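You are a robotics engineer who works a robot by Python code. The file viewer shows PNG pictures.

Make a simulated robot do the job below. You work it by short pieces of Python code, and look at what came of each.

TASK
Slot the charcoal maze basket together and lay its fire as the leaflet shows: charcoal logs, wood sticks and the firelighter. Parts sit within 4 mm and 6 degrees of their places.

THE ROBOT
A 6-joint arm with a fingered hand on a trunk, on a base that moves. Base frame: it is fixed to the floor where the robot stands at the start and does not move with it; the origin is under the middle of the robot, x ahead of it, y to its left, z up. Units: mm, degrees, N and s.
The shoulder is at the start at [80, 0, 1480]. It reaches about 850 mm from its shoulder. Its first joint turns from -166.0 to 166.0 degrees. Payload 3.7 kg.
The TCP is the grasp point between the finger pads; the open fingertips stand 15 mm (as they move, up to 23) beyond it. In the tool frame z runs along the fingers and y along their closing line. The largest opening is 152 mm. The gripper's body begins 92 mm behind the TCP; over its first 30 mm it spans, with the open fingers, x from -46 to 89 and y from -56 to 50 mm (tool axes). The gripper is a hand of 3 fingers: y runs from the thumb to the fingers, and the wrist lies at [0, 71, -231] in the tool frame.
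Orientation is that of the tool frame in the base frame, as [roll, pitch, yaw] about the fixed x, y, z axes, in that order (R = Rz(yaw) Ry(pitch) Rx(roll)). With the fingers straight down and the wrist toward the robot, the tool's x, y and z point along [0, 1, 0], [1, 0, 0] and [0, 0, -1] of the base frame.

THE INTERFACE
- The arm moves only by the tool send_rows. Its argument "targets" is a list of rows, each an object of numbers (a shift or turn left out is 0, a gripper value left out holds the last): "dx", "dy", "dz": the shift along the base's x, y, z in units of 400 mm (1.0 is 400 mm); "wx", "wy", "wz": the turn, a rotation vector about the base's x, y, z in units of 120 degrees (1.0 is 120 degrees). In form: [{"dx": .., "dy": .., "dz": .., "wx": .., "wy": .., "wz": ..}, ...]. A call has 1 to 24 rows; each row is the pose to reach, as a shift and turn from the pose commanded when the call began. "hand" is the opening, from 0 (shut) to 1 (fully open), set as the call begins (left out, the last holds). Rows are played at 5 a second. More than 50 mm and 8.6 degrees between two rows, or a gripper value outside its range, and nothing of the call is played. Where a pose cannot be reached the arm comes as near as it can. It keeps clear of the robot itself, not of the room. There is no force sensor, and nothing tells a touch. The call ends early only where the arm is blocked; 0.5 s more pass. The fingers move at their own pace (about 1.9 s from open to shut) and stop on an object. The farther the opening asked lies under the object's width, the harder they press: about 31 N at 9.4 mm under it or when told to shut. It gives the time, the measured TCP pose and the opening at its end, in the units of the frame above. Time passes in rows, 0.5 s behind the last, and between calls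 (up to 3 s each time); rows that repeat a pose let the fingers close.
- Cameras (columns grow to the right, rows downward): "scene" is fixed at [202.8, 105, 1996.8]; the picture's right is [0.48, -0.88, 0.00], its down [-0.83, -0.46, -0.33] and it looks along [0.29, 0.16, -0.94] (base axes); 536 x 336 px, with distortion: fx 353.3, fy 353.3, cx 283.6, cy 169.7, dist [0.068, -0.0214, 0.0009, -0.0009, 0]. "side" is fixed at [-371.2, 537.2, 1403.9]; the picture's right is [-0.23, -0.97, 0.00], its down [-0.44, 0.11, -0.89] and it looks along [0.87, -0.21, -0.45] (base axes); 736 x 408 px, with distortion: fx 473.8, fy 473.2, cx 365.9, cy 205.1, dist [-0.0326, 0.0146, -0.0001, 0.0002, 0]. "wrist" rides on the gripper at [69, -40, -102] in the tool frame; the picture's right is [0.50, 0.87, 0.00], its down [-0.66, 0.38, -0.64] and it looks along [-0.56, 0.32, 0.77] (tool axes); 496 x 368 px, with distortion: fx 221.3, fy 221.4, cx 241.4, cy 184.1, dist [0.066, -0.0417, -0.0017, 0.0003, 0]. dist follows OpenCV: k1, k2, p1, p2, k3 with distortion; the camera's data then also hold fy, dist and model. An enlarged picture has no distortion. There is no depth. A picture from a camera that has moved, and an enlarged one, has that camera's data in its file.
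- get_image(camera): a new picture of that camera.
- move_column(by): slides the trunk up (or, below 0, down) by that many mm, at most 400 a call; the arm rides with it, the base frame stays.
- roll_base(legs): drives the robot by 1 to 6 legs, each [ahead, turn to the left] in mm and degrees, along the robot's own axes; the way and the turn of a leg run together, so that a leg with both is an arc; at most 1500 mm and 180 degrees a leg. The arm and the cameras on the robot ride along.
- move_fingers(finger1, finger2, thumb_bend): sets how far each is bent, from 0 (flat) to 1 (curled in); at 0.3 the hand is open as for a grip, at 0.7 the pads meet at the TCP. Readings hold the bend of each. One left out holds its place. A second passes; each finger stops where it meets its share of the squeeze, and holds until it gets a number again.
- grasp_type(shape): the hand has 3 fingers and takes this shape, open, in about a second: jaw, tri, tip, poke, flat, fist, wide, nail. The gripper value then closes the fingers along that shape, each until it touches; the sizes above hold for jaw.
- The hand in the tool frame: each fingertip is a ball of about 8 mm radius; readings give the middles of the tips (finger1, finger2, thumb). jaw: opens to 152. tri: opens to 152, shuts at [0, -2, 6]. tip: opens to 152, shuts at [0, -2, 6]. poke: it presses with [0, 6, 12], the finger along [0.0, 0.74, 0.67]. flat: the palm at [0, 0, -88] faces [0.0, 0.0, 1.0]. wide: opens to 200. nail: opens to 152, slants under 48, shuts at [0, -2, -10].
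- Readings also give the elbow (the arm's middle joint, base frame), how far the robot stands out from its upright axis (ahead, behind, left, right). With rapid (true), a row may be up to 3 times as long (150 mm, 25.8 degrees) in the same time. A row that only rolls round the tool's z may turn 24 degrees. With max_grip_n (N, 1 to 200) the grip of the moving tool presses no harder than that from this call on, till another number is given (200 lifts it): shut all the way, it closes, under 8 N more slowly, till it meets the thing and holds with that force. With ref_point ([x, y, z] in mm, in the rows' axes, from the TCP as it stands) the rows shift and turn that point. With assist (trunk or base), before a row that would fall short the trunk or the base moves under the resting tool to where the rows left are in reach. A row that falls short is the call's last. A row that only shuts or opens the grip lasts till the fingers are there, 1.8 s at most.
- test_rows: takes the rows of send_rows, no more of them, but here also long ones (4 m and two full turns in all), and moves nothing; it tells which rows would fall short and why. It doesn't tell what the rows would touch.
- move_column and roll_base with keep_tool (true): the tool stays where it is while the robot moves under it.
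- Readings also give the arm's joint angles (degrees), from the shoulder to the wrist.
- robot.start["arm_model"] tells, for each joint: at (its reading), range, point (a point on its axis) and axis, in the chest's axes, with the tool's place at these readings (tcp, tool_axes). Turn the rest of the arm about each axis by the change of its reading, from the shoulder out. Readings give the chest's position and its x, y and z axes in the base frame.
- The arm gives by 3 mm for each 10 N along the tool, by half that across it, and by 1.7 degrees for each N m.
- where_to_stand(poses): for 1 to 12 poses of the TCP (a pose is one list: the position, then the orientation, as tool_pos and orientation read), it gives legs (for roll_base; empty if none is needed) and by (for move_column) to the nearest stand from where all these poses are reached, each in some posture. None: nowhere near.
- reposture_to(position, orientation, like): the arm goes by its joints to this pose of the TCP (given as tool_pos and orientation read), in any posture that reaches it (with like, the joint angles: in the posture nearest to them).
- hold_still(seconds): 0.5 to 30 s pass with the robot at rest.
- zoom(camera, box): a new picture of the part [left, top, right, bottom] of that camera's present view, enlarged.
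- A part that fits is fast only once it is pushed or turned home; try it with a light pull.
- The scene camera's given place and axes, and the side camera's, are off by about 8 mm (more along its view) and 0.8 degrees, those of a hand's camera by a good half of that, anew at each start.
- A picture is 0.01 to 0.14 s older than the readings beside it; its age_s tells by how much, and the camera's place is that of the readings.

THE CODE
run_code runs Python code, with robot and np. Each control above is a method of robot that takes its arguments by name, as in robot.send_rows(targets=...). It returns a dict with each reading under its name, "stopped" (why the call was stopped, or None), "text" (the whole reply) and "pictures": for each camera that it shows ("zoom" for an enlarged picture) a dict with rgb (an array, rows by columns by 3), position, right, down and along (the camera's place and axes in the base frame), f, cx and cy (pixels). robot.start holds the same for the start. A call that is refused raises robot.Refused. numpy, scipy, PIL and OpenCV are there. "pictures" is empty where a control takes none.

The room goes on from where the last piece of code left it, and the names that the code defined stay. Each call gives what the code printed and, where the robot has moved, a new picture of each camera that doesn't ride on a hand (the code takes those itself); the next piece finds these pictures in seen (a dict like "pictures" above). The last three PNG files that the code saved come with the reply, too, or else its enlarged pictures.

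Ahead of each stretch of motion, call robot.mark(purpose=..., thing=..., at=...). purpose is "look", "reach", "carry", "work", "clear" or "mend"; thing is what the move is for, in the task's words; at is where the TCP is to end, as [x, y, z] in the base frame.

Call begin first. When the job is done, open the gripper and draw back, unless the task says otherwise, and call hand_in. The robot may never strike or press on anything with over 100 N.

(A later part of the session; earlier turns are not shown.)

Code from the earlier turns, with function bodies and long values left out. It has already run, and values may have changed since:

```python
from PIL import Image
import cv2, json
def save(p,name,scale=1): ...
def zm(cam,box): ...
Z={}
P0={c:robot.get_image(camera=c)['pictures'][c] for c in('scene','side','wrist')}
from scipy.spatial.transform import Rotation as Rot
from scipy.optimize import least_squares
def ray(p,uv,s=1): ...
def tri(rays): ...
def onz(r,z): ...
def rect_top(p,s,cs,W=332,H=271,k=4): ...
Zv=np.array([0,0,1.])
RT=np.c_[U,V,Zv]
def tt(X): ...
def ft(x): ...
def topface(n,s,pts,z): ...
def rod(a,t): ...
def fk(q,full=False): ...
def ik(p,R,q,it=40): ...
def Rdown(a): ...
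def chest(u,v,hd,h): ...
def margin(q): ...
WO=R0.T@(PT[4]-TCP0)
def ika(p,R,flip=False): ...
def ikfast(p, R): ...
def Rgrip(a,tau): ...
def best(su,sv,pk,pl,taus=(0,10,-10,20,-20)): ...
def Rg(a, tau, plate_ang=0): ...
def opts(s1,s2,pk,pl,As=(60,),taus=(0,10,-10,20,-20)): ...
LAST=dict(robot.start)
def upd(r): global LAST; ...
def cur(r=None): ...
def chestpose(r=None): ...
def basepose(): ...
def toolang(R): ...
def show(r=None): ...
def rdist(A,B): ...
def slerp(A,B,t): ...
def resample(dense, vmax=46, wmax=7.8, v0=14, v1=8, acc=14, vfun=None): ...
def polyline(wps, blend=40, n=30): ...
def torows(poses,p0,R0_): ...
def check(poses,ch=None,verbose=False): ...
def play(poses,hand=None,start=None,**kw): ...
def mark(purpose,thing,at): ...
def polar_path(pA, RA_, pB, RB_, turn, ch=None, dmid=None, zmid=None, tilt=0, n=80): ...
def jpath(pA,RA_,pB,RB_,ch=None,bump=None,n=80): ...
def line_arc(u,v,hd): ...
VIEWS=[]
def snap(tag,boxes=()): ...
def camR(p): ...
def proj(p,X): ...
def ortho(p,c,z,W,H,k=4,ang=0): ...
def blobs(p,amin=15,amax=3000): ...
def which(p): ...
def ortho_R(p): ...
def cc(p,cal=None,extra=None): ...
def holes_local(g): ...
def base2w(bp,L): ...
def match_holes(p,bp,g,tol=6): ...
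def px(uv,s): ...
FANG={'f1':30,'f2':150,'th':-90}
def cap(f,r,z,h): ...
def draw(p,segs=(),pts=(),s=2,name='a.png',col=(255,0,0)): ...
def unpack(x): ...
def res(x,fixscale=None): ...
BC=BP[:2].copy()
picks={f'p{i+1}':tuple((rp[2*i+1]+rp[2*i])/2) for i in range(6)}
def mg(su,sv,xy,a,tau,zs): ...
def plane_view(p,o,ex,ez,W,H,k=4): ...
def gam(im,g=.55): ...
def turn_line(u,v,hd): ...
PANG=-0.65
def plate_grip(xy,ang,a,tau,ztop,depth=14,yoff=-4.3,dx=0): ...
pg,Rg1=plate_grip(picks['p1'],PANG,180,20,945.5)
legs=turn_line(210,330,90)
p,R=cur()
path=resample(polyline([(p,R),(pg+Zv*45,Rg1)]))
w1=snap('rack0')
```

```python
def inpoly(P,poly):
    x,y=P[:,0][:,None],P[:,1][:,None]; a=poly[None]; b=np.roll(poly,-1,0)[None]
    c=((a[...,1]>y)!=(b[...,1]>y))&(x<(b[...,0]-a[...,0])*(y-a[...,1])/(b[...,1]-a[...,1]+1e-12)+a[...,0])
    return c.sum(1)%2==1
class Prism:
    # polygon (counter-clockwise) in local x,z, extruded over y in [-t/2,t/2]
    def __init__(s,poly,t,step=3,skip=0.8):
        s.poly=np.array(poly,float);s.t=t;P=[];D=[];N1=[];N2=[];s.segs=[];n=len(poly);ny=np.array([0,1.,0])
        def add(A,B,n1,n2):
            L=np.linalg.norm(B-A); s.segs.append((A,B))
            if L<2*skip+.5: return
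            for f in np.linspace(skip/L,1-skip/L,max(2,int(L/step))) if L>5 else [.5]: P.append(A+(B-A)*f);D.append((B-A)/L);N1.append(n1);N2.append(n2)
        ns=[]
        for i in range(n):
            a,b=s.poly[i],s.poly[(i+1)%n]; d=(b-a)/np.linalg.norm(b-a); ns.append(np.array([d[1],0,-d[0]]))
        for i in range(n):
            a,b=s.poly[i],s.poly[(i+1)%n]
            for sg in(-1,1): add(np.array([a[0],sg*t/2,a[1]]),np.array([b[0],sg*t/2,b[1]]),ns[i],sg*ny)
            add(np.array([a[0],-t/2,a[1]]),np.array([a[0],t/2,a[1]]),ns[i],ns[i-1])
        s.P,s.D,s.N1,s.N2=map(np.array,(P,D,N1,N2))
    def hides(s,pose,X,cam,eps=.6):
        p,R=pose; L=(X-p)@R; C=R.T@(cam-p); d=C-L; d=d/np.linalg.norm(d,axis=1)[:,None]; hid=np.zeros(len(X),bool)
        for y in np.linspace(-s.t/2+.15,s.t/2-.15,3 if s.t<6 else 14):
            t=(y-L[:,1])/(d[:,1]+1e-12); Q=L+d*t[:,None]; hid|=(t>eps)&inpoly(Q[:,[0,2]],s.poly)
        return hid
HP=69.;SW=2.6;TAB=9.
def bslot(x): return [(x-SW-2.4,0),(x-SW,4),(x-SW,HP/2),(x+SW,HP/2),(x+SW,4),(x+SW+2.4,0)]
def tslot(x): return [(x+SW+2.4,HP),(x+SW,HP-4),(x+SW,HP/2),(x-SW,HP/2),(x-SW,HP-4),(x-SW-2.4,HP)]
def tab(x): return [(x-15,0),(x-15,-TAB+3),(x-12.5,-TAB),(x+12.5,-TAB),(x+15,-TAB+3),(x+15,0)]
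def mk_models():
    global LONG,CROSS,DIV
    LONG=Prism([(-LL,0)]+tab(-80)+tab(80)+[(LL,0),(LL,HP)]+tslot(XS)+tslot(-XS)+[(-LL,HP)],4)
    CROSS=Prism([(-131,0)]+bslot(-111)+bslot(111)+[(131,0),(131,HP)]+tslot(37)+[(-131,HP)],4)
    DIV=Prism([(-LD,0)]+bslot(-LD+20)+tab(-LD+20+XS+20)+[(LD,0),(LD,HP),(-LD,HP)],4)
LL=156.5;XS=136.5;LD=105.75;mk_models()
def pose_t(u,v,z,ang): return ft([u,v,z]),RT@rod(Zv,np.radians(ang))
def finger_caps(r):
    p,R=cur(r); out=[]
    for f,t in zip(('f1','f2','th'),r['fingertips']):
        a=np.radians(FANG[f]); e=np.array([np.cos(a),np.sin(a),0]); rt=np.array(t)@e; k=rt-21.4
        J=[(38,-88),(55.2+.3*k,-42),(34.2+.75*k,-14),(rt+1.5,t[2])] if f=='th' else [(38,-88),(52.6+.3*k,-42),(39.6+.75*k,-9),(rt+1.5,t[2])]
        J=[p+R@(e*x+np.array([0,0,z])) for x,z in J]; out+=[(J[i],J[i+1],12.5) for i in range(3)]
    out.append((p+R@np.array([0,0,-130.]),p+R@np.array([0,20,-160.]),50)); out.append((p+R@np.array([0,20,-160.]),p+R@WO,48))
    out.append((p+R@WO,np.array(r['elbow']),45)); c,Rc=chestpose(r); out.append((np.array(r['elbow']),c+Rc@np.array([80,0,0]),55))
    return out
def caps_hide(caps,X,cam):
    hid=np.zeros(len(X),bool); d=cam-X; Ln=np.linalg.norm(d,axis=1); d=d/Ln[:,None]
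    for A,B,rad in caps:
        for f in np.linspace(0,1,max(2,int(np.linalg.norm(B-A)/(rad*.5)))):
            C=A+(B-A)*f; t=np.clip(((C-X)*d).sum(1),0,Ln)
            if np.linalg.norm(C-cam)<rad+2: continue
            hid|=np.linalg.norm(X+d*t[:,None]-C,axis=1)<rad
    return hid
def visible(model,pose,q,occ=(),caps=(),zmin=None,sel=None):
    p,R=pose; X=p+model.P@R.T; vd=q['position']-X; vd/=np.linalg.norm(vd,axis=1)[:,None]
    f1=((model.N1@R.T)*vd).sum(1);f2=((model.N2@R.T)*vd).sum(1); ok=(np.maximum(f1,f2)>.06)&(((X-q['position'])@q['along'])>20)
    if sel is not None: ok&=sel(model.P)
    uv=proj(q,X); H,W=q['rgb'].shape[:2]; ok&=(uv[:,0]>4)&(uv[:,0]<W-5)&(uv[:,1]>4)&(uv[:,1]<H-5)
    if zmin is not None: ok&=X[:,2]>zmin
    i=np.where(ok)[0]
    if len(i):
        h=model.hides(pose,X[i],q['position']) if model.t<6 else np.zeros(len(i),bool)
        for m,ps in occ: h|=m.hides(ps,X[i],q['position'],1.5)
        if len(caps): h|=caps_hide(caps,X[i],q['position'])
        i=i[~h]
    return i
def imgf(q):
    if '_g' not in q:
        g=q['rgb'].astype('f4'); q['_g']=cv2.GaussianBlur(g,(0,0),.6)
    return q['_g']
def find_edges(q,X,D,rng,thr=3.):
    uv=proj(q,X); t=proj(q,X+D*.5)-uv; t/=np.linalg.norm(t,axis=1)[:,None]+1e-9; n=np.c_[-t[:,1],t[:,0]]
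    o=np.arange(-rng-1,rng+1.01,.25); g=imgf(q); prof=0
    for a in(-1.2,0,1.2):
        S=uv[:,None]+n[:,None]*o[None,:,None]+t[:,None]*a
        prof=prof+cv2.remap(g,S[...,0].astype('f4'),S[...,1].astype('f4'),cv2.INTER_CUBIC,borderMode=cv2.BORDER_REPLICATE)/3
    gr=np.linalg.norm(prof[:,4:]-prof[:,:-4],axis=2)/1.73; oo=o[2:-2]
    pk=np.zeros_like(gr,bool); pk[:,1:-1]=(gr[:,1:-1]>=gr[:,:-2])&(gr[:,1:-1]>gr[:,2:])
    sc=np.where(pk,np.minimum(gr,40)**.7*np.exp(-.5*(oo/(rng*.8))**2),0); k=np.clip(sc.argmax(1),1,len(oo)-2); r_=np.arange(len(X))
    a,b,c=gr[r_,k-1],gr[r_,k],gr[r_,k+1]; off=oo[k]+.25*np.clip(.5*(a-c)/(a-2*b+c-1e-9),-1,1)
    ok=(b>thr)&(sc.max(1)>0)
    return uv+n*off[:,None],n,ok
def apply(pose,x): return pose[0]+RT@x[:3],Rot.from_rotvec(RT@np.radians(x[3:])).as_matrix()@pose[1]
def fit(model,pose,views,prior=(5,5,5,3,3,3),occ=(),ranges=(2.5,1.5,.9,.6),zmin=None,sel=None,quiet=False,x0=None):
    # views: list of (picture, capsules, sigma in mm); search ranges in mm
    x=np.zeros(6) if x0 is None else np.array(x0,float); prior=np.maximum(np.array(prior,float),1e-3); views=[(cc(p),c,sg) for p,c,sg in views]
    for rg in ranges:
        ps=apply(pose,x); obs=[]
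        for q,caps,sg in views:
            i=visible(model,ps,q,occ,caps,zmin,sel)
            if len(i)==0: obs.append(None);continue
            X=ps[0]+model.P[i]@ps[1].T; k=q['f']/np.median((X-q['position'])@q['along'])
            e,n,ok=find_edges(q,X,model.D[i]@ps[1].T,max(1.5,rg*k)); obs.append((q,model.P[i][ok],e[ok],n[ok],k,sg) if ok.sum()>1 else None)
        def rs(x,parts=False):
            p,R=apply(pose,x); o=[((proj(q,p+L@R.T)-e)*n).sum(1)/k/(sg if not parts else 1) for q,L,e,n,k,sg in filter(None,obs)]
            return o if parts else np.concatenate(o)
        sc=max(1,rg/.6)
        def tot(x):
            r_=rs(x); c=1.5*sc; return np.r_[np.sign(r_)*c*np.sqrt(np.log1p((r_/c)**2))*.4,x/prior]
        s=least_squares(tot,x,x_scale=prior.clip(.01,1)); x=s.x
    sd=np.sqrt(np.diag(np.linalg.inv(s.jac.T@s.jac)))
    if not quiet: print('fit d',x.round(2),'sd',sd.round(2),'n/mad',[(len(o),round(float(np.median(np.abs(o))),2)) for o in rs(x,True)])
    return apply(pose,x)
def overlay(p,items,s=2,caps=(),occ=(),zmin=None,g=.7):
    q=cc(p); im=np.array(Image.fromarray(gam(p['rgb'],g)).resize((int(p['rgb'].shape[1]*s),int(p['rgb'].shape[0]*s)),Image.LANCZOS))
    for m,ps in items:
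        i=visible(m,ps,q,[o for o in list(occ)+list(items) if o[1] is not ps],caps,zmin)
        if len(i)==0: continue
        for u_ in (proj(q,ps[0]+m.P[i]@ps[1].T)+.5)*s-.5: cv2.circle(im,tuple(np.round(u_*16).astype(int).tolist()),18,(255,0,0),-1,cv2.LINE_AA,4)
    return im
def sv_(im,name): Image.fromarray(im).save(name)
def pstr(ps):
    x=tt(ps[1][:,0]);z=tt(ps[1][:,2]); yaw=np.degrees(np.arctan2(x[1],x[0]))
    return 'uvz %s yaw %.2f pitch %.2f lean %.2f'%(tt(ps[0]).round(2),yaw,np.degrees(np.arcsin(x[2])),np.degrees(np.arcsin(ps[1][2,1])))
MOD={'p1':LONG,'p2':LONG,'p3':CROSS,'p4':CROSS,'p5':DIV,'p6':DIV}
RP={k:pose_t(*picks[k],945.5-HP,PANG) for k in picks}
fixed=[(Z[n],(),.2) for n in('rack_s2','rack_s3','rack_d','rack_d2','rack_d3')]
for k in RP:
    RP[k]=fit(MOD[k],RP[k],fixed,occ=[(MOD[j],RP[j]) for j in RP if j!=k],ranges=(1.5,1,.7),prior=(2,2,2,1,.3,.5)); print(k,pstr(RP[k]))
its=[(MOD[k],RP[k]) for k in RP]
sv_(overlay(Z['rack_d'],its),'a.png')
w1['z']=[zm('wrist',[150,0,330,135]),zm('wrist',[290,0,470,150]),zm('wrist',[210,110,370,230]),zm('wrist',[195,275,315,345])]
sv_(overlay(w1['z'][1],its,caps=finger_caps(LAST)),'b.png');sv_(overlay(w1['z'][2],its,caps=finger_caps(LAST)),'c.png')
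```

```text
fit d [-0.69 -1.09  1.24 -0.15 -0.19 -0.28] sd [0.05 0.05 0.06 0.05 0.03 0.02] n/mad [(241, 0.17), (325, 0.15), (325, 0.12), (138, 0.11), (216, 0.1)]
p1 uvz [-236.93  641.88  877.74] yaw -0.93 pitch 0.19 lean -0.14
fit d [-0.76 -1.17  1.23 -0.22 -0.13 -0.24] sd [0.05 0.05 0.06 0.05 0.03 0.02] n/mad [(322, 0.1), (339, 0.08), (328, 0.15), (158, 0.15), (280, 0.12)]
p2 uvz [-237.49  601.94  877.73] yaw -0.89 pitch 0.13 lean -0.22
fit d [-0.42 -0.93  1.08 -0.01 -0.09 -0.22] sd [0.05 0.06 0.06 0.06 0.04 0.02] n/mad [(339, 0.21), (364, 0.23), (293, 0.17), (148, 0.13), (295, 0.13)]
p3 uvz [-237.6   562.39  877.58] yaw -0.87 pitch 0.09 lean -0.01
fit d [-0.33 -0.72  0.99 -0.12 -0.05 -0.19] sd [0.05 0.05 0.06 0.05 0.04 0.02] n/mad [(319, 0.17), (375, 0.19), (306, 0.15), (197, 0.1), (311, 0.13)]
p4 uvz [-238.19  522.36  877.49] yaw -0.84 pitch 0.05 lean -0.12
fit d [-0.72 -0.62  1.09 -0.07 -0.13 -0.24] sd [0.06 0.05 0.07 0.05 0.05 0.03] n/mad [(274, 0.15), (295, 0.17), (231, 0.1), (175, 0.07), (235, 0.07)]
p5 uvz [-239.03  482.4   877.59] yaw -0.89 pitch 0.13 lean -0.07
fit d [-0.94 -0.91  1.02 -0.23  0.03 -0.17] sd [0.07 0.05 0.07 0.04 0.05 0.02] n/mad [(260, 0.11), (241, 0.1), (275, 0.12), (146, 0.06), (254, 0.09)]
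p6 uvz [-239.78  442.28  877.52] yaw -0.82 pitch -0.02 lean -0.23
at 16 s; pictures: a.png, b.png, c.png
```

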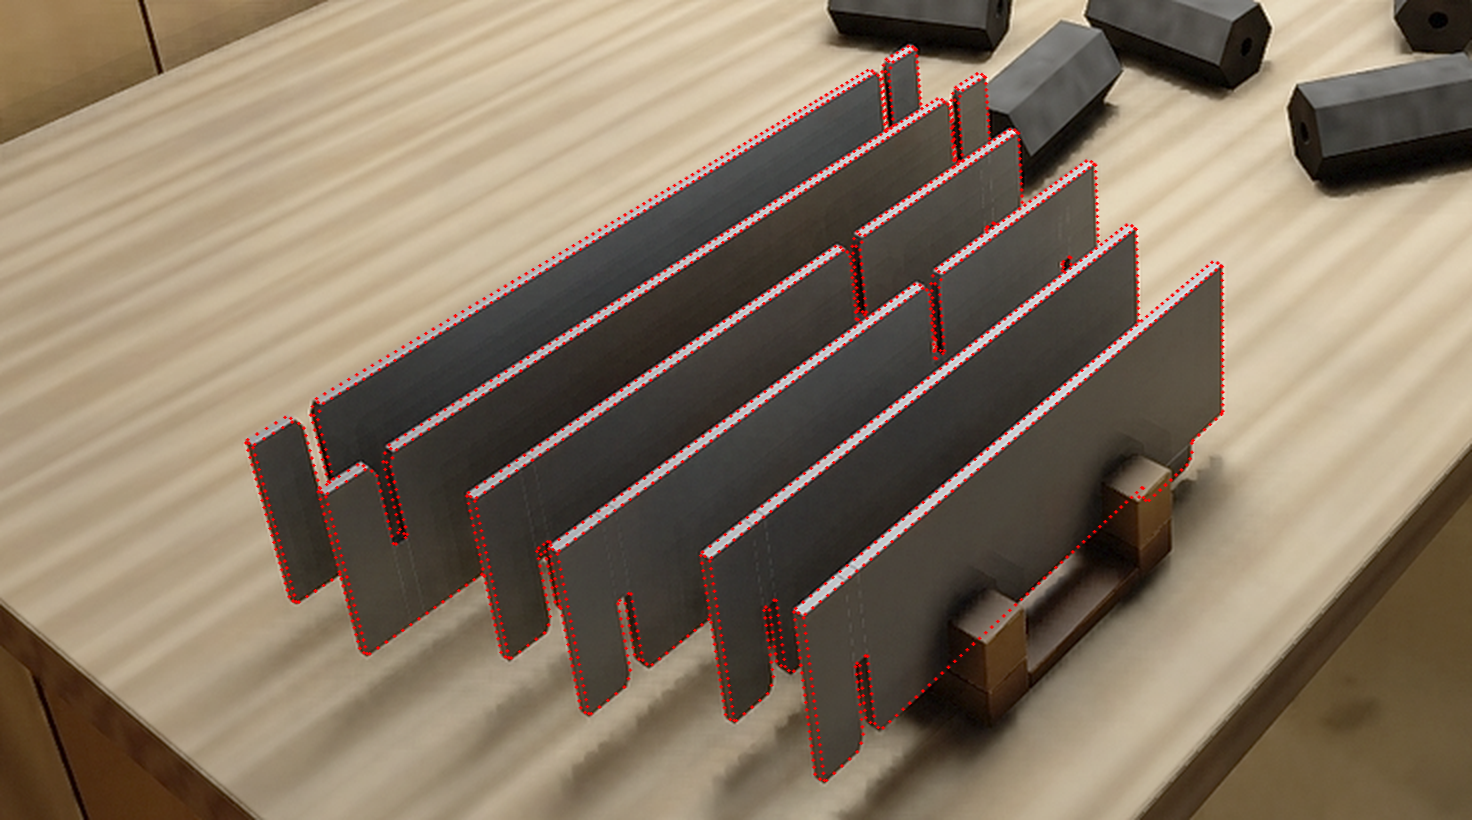

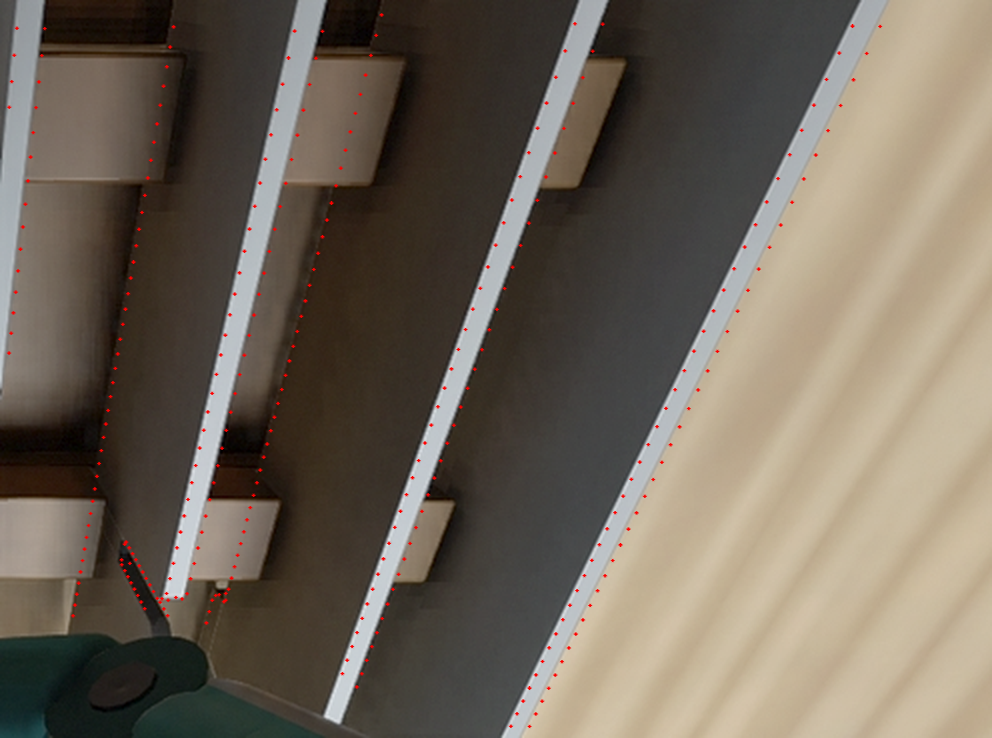

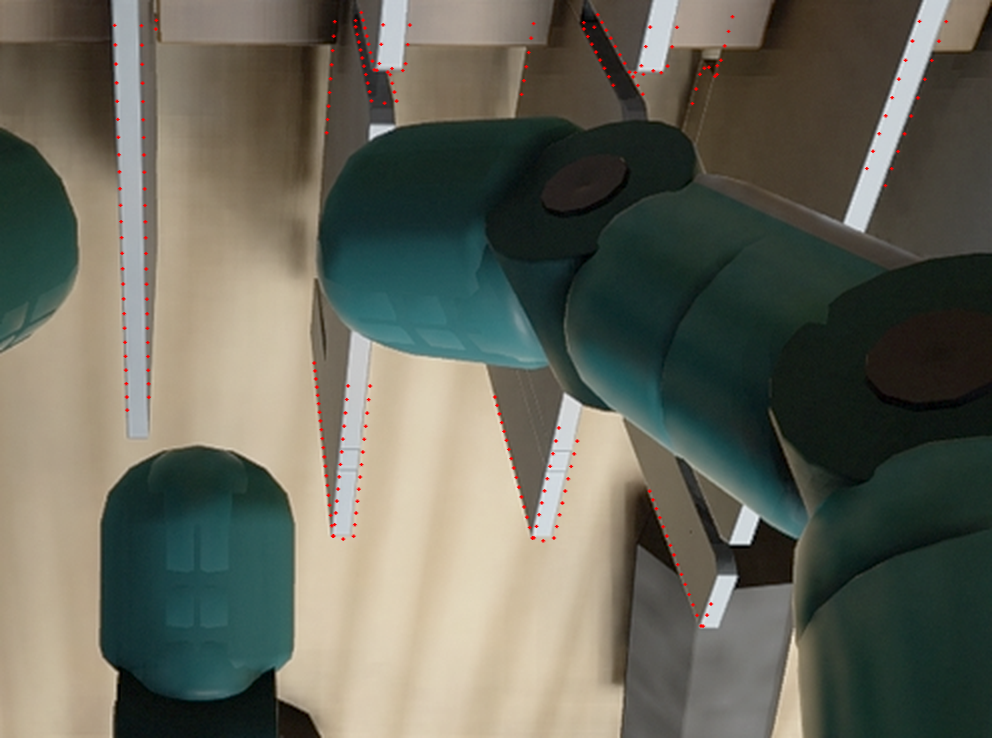

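```python
PANG=-0.87
pg,Rg1=plate_grip((-236.9,641.7),PANG,180,20,946)
mark('reach','long wall 1',pg)
p,R=cur(); path=resample(polyline([(p,R),(pg+Zv*50,Rg1),(pg,Rg1)],blend=25),vfun=lambda X: 12 if X[2]<pg[2]+30 else 46,v1=5)
print(len(path),check(path))
r=play(path,hand=26/152); show(); print(tt(pg))
w2=snap('p1_open'); its=[(MOD[k],RP[k]) for k in RP]
sv_(overlay(w2['full'],its,caps=finger_caps(LAST)),'a.png')
def zoom_at(cam,X,half,pic=None):
    q=cc(pic or (P0[cam] if cam!='wrist' else VIEWS[-1]['full'])); H,W=q['rgb'].shape[:2]; u,v=proj(q,X)[0]
    hw=half; hh=half*H/W; u=np.clip(u,hw,W-hw); v=np.clip(v,hh,H-hh)
    return zm(cam,[float(u-hw),float(v-hh),float(u+hw),float(v+hh)])
z=zoom_at('side',pg,70); save(z,'b.png',2)
```

```text
9 (np.float64(7.6), np.float64(13.4))
t 18.3 tcp [-233.4  646.8  939.7] a 179.25 lean [-19.5, 0.16] w 25.6 q [-48.2, 32.3, 0.0, 53.6, 42.2, -99.0, 45.2] base [207.1 333.6  91.5] h 1479.5
   tips [[18.4, 10.7, 4.9], [-18.0, 9.8, 6.2], [-0.1, -20.9, 6.1]] bend [0.63, 0.63, 0.63]
[-234.78  645.97  937.64]
at 18 s; pictures: scene, side, a.png, b.png
```

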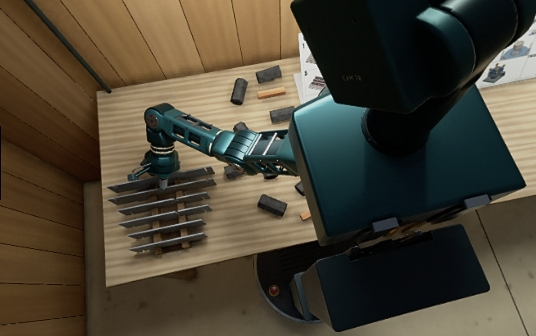

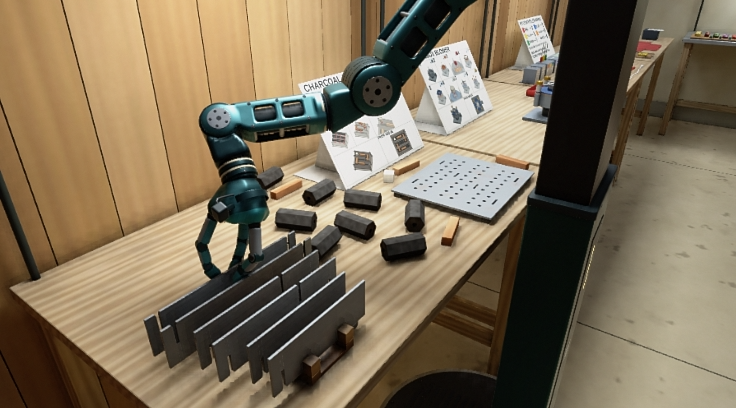

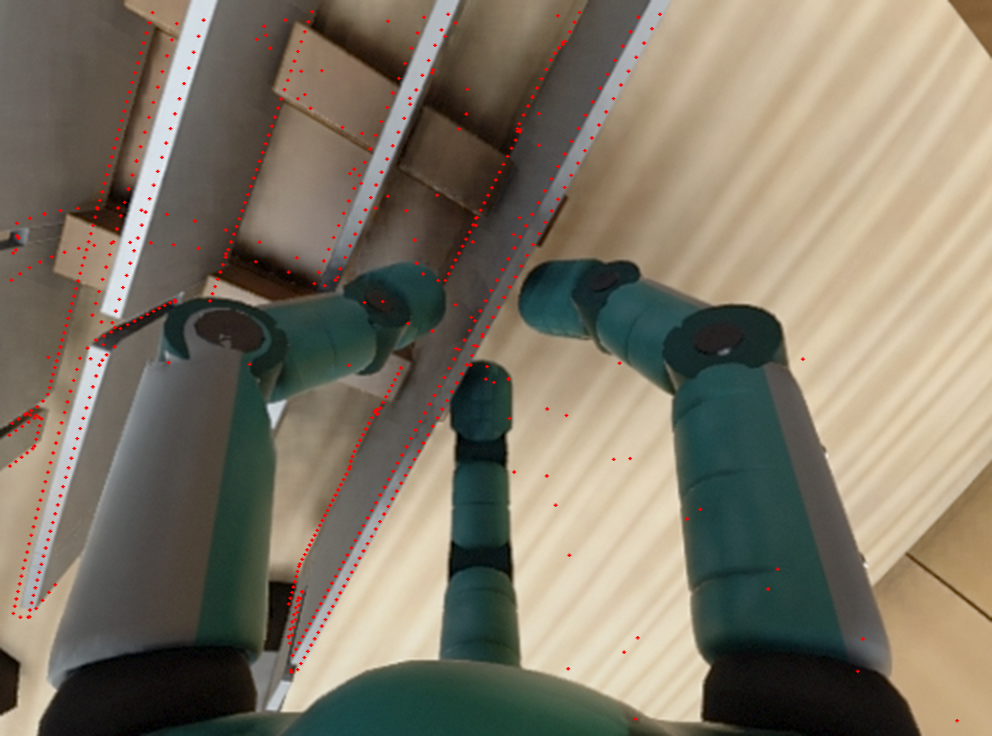

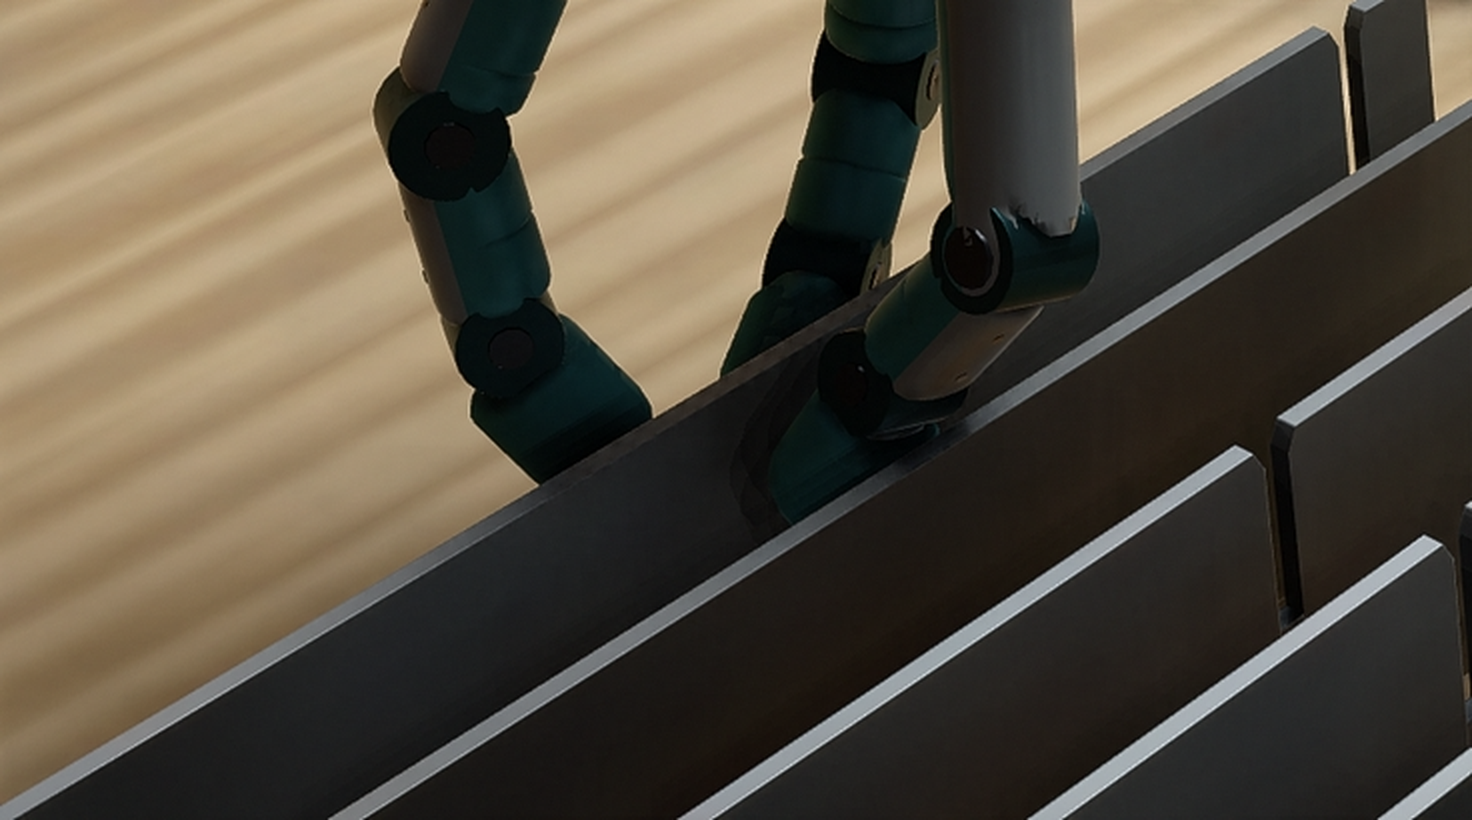

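```python
def nudge(d=(0,0,0),w=(0,0,0),n=1,hand=None,**kw):
    d=ft(d)/400; w=ft(w)/120
    rows=[dict(dx=d[0]*k/n,dy=d[1]*k/n,dz=d[2]*k/n,wx=w[0]*k/n,wy=w[1]*k/n,wz=w[2]*k/n) for k in range(1,n+1)]
    rows=[{k:float(v) for k,v in r_.items()} for r_ in rows]
    if hand is not None: kw['hand']=float(hand)
    return upd(robot.send_rows(targets=rows,**kw))
nudge((-1.3,-.6,-2.5)); show()
r=nudge(hand=0); show(); print(r['text'][-400:])
w2=snap('p1_shut'); sv_(overlay(w2['full'],its,caps=finger_caps(LAST)),'a.png')
z=zoom_at('side',pg,70); sv_(cv2.resize(gam(z['rgb'],.6),None,fx=2,fy=2,interpolation=cv2.INTER_CUBIC),'b.png')
```

```text
t 18.8 tcp [-235.6  646.4  936.6] a 179.05 lean [-19.5, 0.32] w 25.6 q [-48.5, 32.8, 0.0, 52.2, 42.1, -98.1, 44.7] base [206.8 333.6  91.5] h 1479.5
   tips [[18.4, 10.7, 4.9], [-18.0, 9.8, 6.2], [-0.1, -20.9, 6.1]] bend [0.63, 0.63, 0.63]
t 20.1 tcp [-235.8  646.5  936.4] a 179.05 lean [-19.5, 0.32] w 4.7 q [-48.5, 32.7, 0.0, 52.2, 42.2, -98.0, 44.7] base [206.6 333.8  91.5] h 1479.4
   tips [[5.4, 3.9, 4.4], [-5.7, 3.9, 4.1], [-0.3, -12.7, 5.2]] bend [0.71, 0.71, 0.68]
int angles: [-48.5, 32.7, 0.0, 52.2, 42.2, -98.0, 44.7]
elbow: [439.1, 336.9, 1210.7]
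joints allow a turn about the tool's z of: [110.0, -230.0]
trunk travel left (down, up): [-840.0, 0.0]
robot x, y, heading: [381.9, 63.4, 43.3]
stands out: [455.0, 268.0, 484.0, 304.0]
chest position: [386.6, 68.1, 1479.4]
chest axes: [[0.7285, 0.6851, -0.0001], [-0.6851, 0.7285, -0.0004], [-0.0002, 0.0004, 1.0]]
at 20 s; pictures: scene, side, a.png, b.png
```

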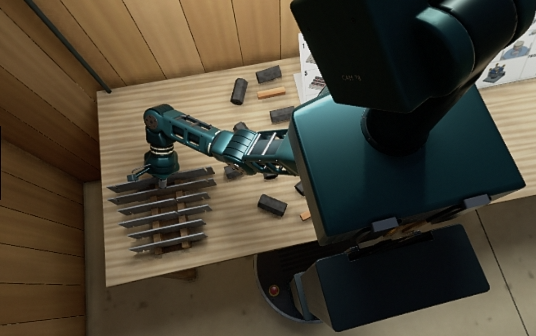

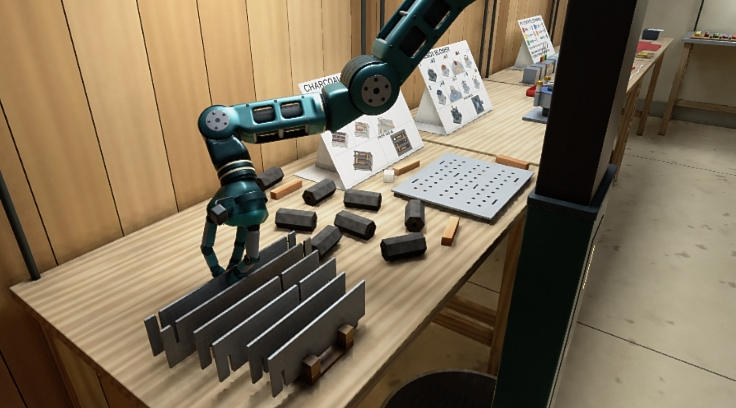

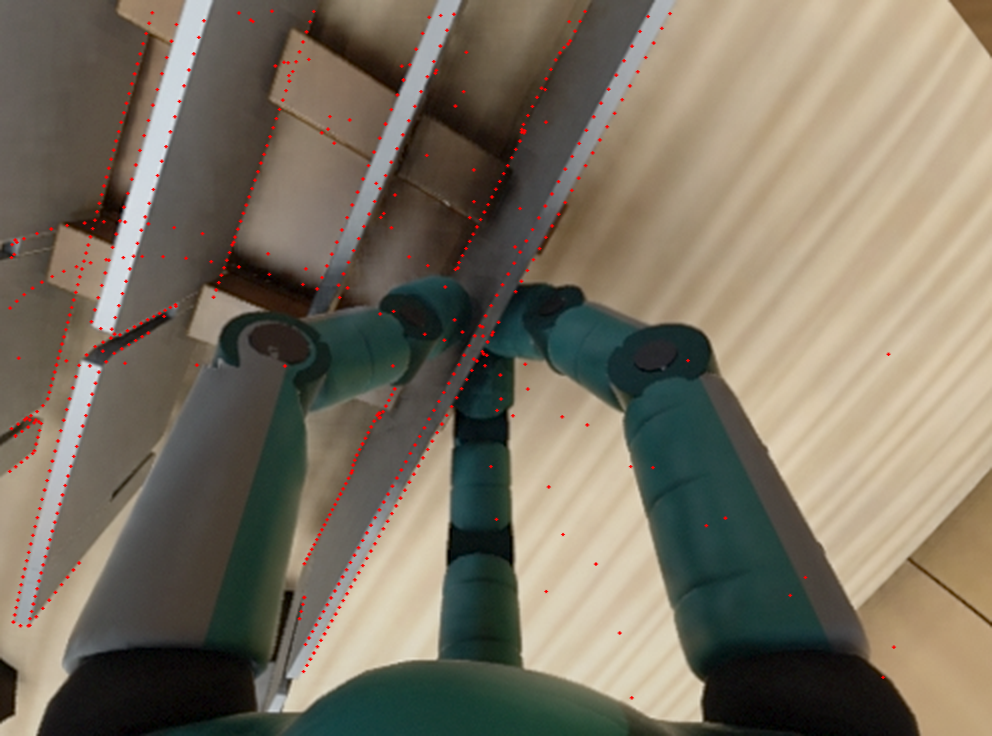

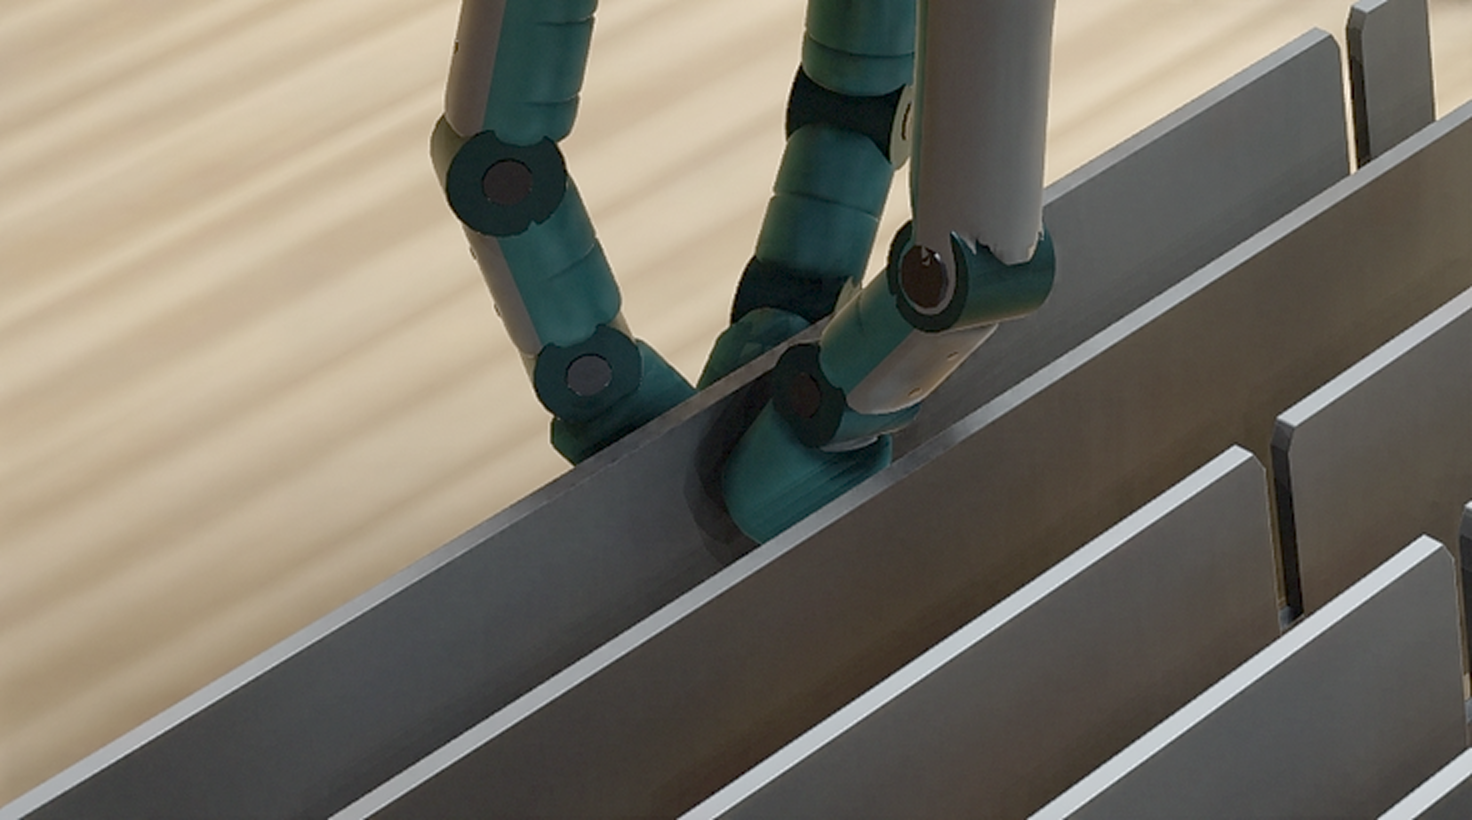

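```python
def rel(ps,r=None):
    p,R=cur(r); return R.T@(ps[0]-p),R.T@ps[1]
def absol(h,r=None):
    p,R=cur(r); return p+R@h[0],R@h[1]
HELD=rel(RP['p1']); 
mark('carry','long wall 1',ft([BC[0],BC[1]+111,942]))
p,R=cur(); path=resample(polyline([(p,R),(p+Zv*48,R)]),vmax=14,v0=4,v1=6,acc=4); print(len(path))
r=play(path); show()
def held_views(model,ps,xs,cams=('wrist','side'),half=dict(wrist=75,side=65,scene=50)):
    v=snap('held'); caps=finger_caps(LAST); out=[]
    for cam in cams:
        for x in xs:
            X=ps[0]+ps[1]@np.array([x,0,25.])
            out.append((zoom_at(cam,X,half[cam]),caps,.12 if cam=='wrist' else .2))
    return v,out
ps=absol(HELD); v,vs=held_views(LONG,ps,(-95,95),cams=('wrist','side','scene'))
occ=[(MOD[k],RP[k]) for k in RP if k!='p1']
ps2=fit(LONG,ps,vs,occ=occ,ranges=(4,2.5,1.5,.9,.6)); print(pstr(ps));print(pstr(ps2))
sv_(overlay(v['full'],[(LONG,ps2)],caps=finger_caps(LAST)),'a.png')
sv_(np.hstack([overlay(vs[i][0],[(LONG,ps2)],caps=finger_caps(LAST),s=1.5)[:545] for i in(0,1)]),'b.png')
sv_(np.vstack([overlay(vs[i][0],[(LONG,ps2)],caps=finger_caps(LAST),occ=occ,s=1.5)[:,:1100] for i in(2,3)]),'c.png')
```

```text
5
t 21.5 tcp [-234.8  646.5  983.3] a 179.05 lean [-19.41, 0.32] w 5.0 q [-48.5, 31.2, 0.0, 65.4, 43.8, -106.6, 52.8] base [207.2 333.9  91.5] h 1479.5
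   tips [[5.0, 3.1, 4.2], [-5.1, 2.9, 4.3], [-0.5, -10.3, 6.2]] bend [0.71, 0.71, 0.68]
fit d [-0.93 -0.12  0.06  0.17  0.99  0.01] sd [0.05 0.05 0.07 0.04 0.04 0.02] n/mad [(61, 0.23), (99, 0.09), (205, 0.21), (187, 0.22), (229, 0.13), (221, 0.08)]
uvz [-235.84  641.94  924.64] yaw -0.93 pitch 0.29 lean -0.14
uvz [-236.77  641.81  924.71] yaw -0.92 pitch -0.70 lean 0.01
at 22 s; pictures: scene, side, a.png, b.png, c.png
```

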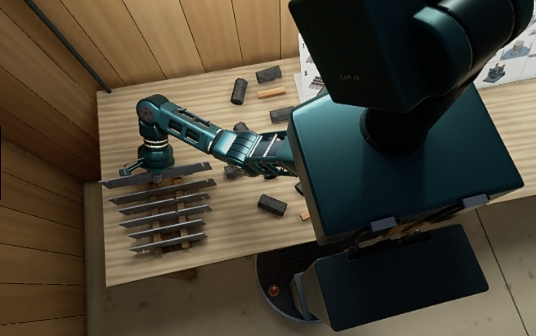

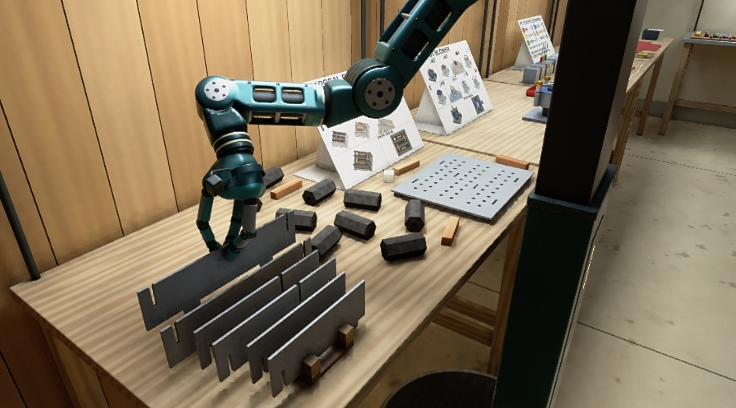

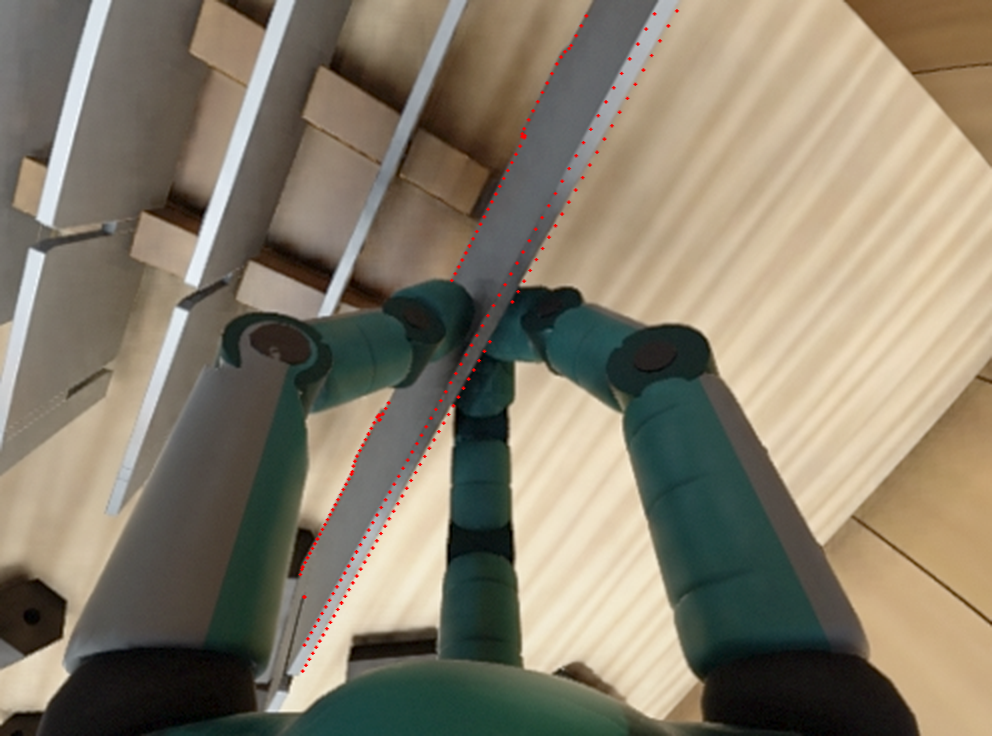

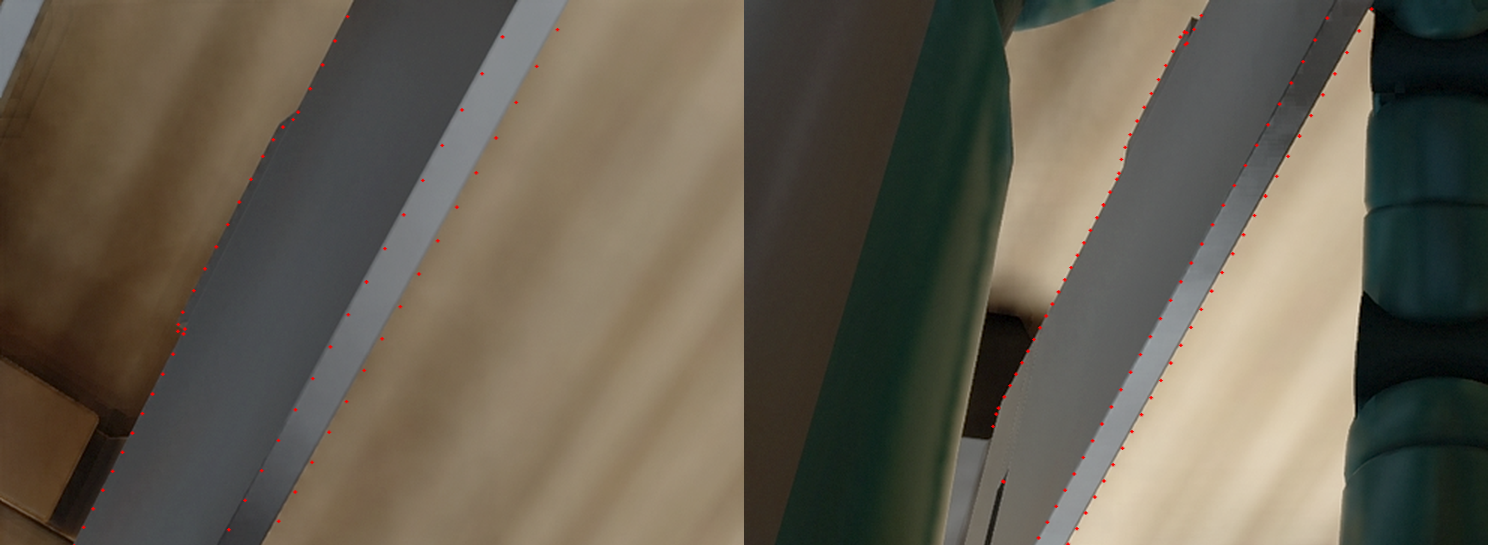

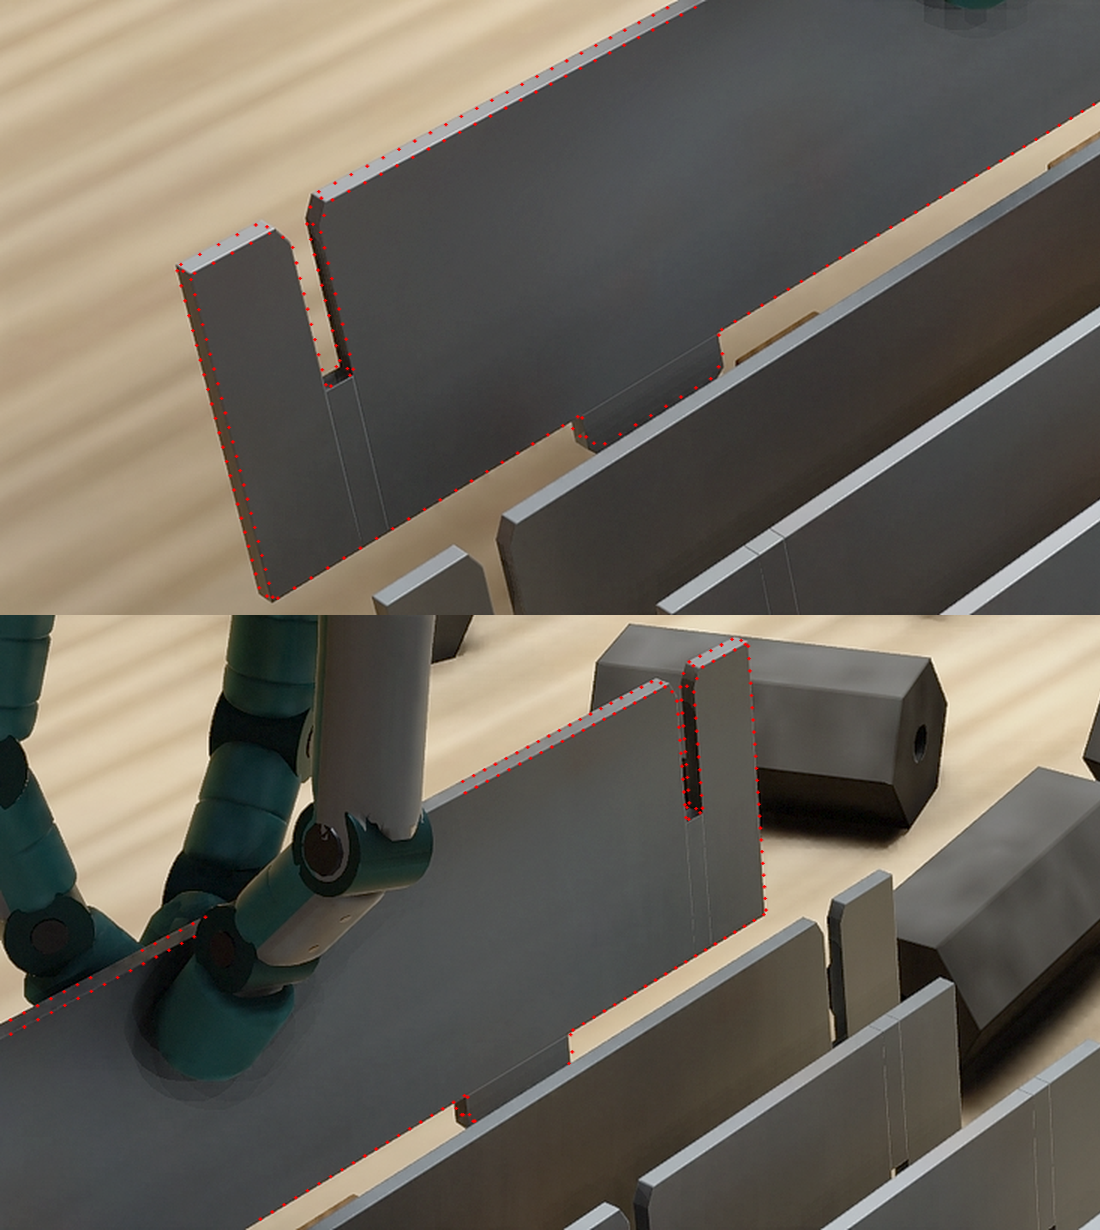

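```python
def polys(d):
    H,sw,tb,ll,xs,tw,lc,ld,cw,ch,tc,sd=[d[k] for k in('H','sw','tb','ll','xs','tw','lc','ld','cw','ch','tc','sd')]
    bs=lambda x:[(x-sw-cw,0),(x-sw,ch),(x-sw,sd),(x+sw,sd),(x+sw,ch),(x+sw+cw,0)]
    ts=lambda x:[(x+sw+cw,H),(x+sw,H-ch),(x+sw,H-sd),(x-sw,H-sd),(x-sw,H-ch),(x-sw-cw,H)]
    tbf=lambda x:[(x-tw,0),(x-tw,-tb+tc),(x-tw+tc,-tb),(x+tw-tc,-tb),(x+tw,-tb+tc),(x+tw,0)]
    xo=-ld+(ll-xs)
    return dict(LONG=[(-ll,0)]+tbf(-80)+tbf(80)+[(ll,0),(ll,H)]+ts(xs)+ts(-xs)+[(-ll,H)],
      CROSS=[(-lc,0)]+bs(-111)+bs(111)+[(lc,0),(lc,H)]+ts(37)+[(-lc,H)],
      DIV=[(-ld,0)]+bs(xo)+tbf(xo+xs+20)+[(ld,0),(ld,H),(-ld,H)])
DIM=dict(t=3.6,H=69,sw=2.6,tb=10,ll=156.5,xs=136.5,tw=15,lc=131,ld=105.75,cw=2.4,ch=4,tc=3,sd=34.5)
def mk_models():
    global LONG,CROSS,DIV,MOD
    P=polys(DIM); LONG,CROSS,DIV=[Prism(P[k],DIM['t'],step=2) for k in('LONG','CROSS','DIV')]
    MOD={'p1':LONG,'p2':LONG,'p3':CROSS,'p4':CROSS,'p5':DIV,'p6':DIV}
def bary(m):
    # for each sample: polygon edge index, fraction, y fraction
    a=m.poly;b=np.roll(a,-1,0);Q=m.P[:,[0,2]]; d=b-a; f=np.clip(((Q[:,None]-a[None])*d[None]).sum(2)/(d*d).sum(1),0,1)
    dist=np.linalg.norm(a[None]+f[...,None]*d[None]-Q[:,None],axis=2); i=dist.argmin(1); return i,f[np.arange(len(Q)),i],m.P[:,1]/m.t
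def fitdims(items,keys,rg):
    # items: (name, pose, views, occ)
    obs=[]
    for n,(name,ps,views,occ) in enumerate(items):
        m=globals()[name]; bi,bf,by=bary(m)
        for p,caps,sg in views:
            q=cc(p); i=visible(m,ps,q,occ,caps)
            if len(i)<3: continue
            X=ps[0]+m.P[i]@ps[1].T; k=q['f']/np.median((X-q['position'])@q['along']); e,nn,ok=find_edges(q,X,m.D[i]@ps[1].T,max(1.5,rg*k)); i=i[ok]
            obs.append((n,name,q,bi[i],bf[i],by[i],e[ok],nn[ok],k,sg,which(p)=='wrist'))
    d0=np.array([DIM[k] for k in keys]); N=len(items)
    def rs(x):
        d=dict(DIM); d.update(zip(keys,d0+x[:len(keys)])); P={k:np.array(v) for k,v in polys(d).items()}; o=[]
        for n,name,q,bi,bf,by,e,nn,k,sg,isw in obs:
            a=P[name]; Q=a[bi]*(1-bf[:,None])+np.roll(a,-1,0)[bi]*bf[:,None]; L=np.c_[Q[:,0],by*d['t'],Q[:,1]]
            p,R=apply(items[n][1],x[len(keys)+6*n:len(keys)+6*n+6])
            if isw: p,R=apply((p,R),x[-6:])
            o.append(((proj(q,p+L@R.T)-e)*nn).sum(1)/k/sg)
        r_=np.concatenate(o); return np.r_[np.sign(r_)*1.5*np.sqrt(np.log1p((r_/1.5)**2))*.5,x[:-6]/1.,x[-6:]/[.5,.5,.5,.15,.15,.15]]
    s=least_squares(rs,np.zeros(len(keys)+6*N+6),x_scale=.1); sd=np.sqrt(np.diag(np.linalg.inv(s.jac.T@s.jac)))
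    DIM.update(zip(keys,(d0+s.x[:len(keys)]).tolist())); mk_models(); print({k:(round(DIM[k],2),round(float(e),2)) for k,e in zip(keys,sd)},'wrist off',s.x[-6:])
    return [apply(items[n][1],s.x[len(keys)+6*n:len(keys)+6*n+6]) for n in range(N)]
mk_models()
extra=[(zoom_at('side',ps2[0]+ps2[1]@np.array([x,0,30.]),62),finger_caps(LAST),.15) for x in(-140,0,140)]
for rg in(1,.7,.5):
    occ_=lambda k:[(MOD[j],RP[j]) for j in RP if j!=k]
    o=fitdims([('LONG',ps2,vs+extra,occ_('p1'))]+[(n,RP[k],fixed,occ_(k)) for k,n in[('p2','LONG'),('p4','CROSS'),('p6','DIV')]],list(DIM),rg)
    ps2,RP['p2'],RP['p4'],RP['p6']=o
print(pstr(ps2))
sv_(overlay(extra[0][0],[(LONG,ps2)],caps=finger_caps(LAST),occ=occ_('p1')),'a.png')
```

```text
{'t': (4.01, 0.01), 'H': (70.12, 0.04), 'sw': (2.55, 0.02), 'tb': (9.75, 0.09), 'll': (156.6, 0.03), 'xs': (136.59, 0.03), 'tw': (14.89, 0.07), 'lc': (131.14, 0.04), 'ld': (106.0, 0.04), 'cw': (2.04, 0.09), 'ch': (3.91, 0.23), 'tc': (2.22, 0.21), 'sd': (35.34, 0.08)} wrist off [-0.13 -0.36 -0.39 -0.2  -0.08  0.11]
{'t': (4.02, 0.01), 'H': (70.18, 0.04), 'sw': (2.53, 0.02), 'tb': (9.78, 0.11), 'll': (156.64, 0.03), 'xs': (136.64, 0.03), 'tw': (14.87, 0.07), 'lc': (131.15, 0.04), 'ld': (106.03, 0.04), 'cw': (2.03, 0.09), 'ch': (3.92, 0.22), 'tc': (1.84, 0.23), 'sd': (35.4, 0.09)} wrist off [-0.12 -0.36 -0.44 -0.22 -0.07  0.1 ]
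{'t': (4.02, 0.01), 'H': (70.18, 0.04), 'sw': (2.51, 0.02), 'tb': (9.79, 0.11), 'll': (156.68, 0.03), 'xs': (136.68, 0.03), 'tw': (14.86, 0.07), 'lc': (131.15, 0.04), 'ld': (106.02, 0.04), 'cw': (2.02, 0.09), 'ch': (3.94, 0.22), 'tc': (1.73, 0.23), 'sd': (35.4, 0.09)} wrist off [-0.12 -0.35 -0.46 -0.22 -0.05  0.08]
uvz [-236.72  642.38  923.88] yaw -0.90 pitch -0.74 lean 0.57
at 22 s; pictures: a.png
```

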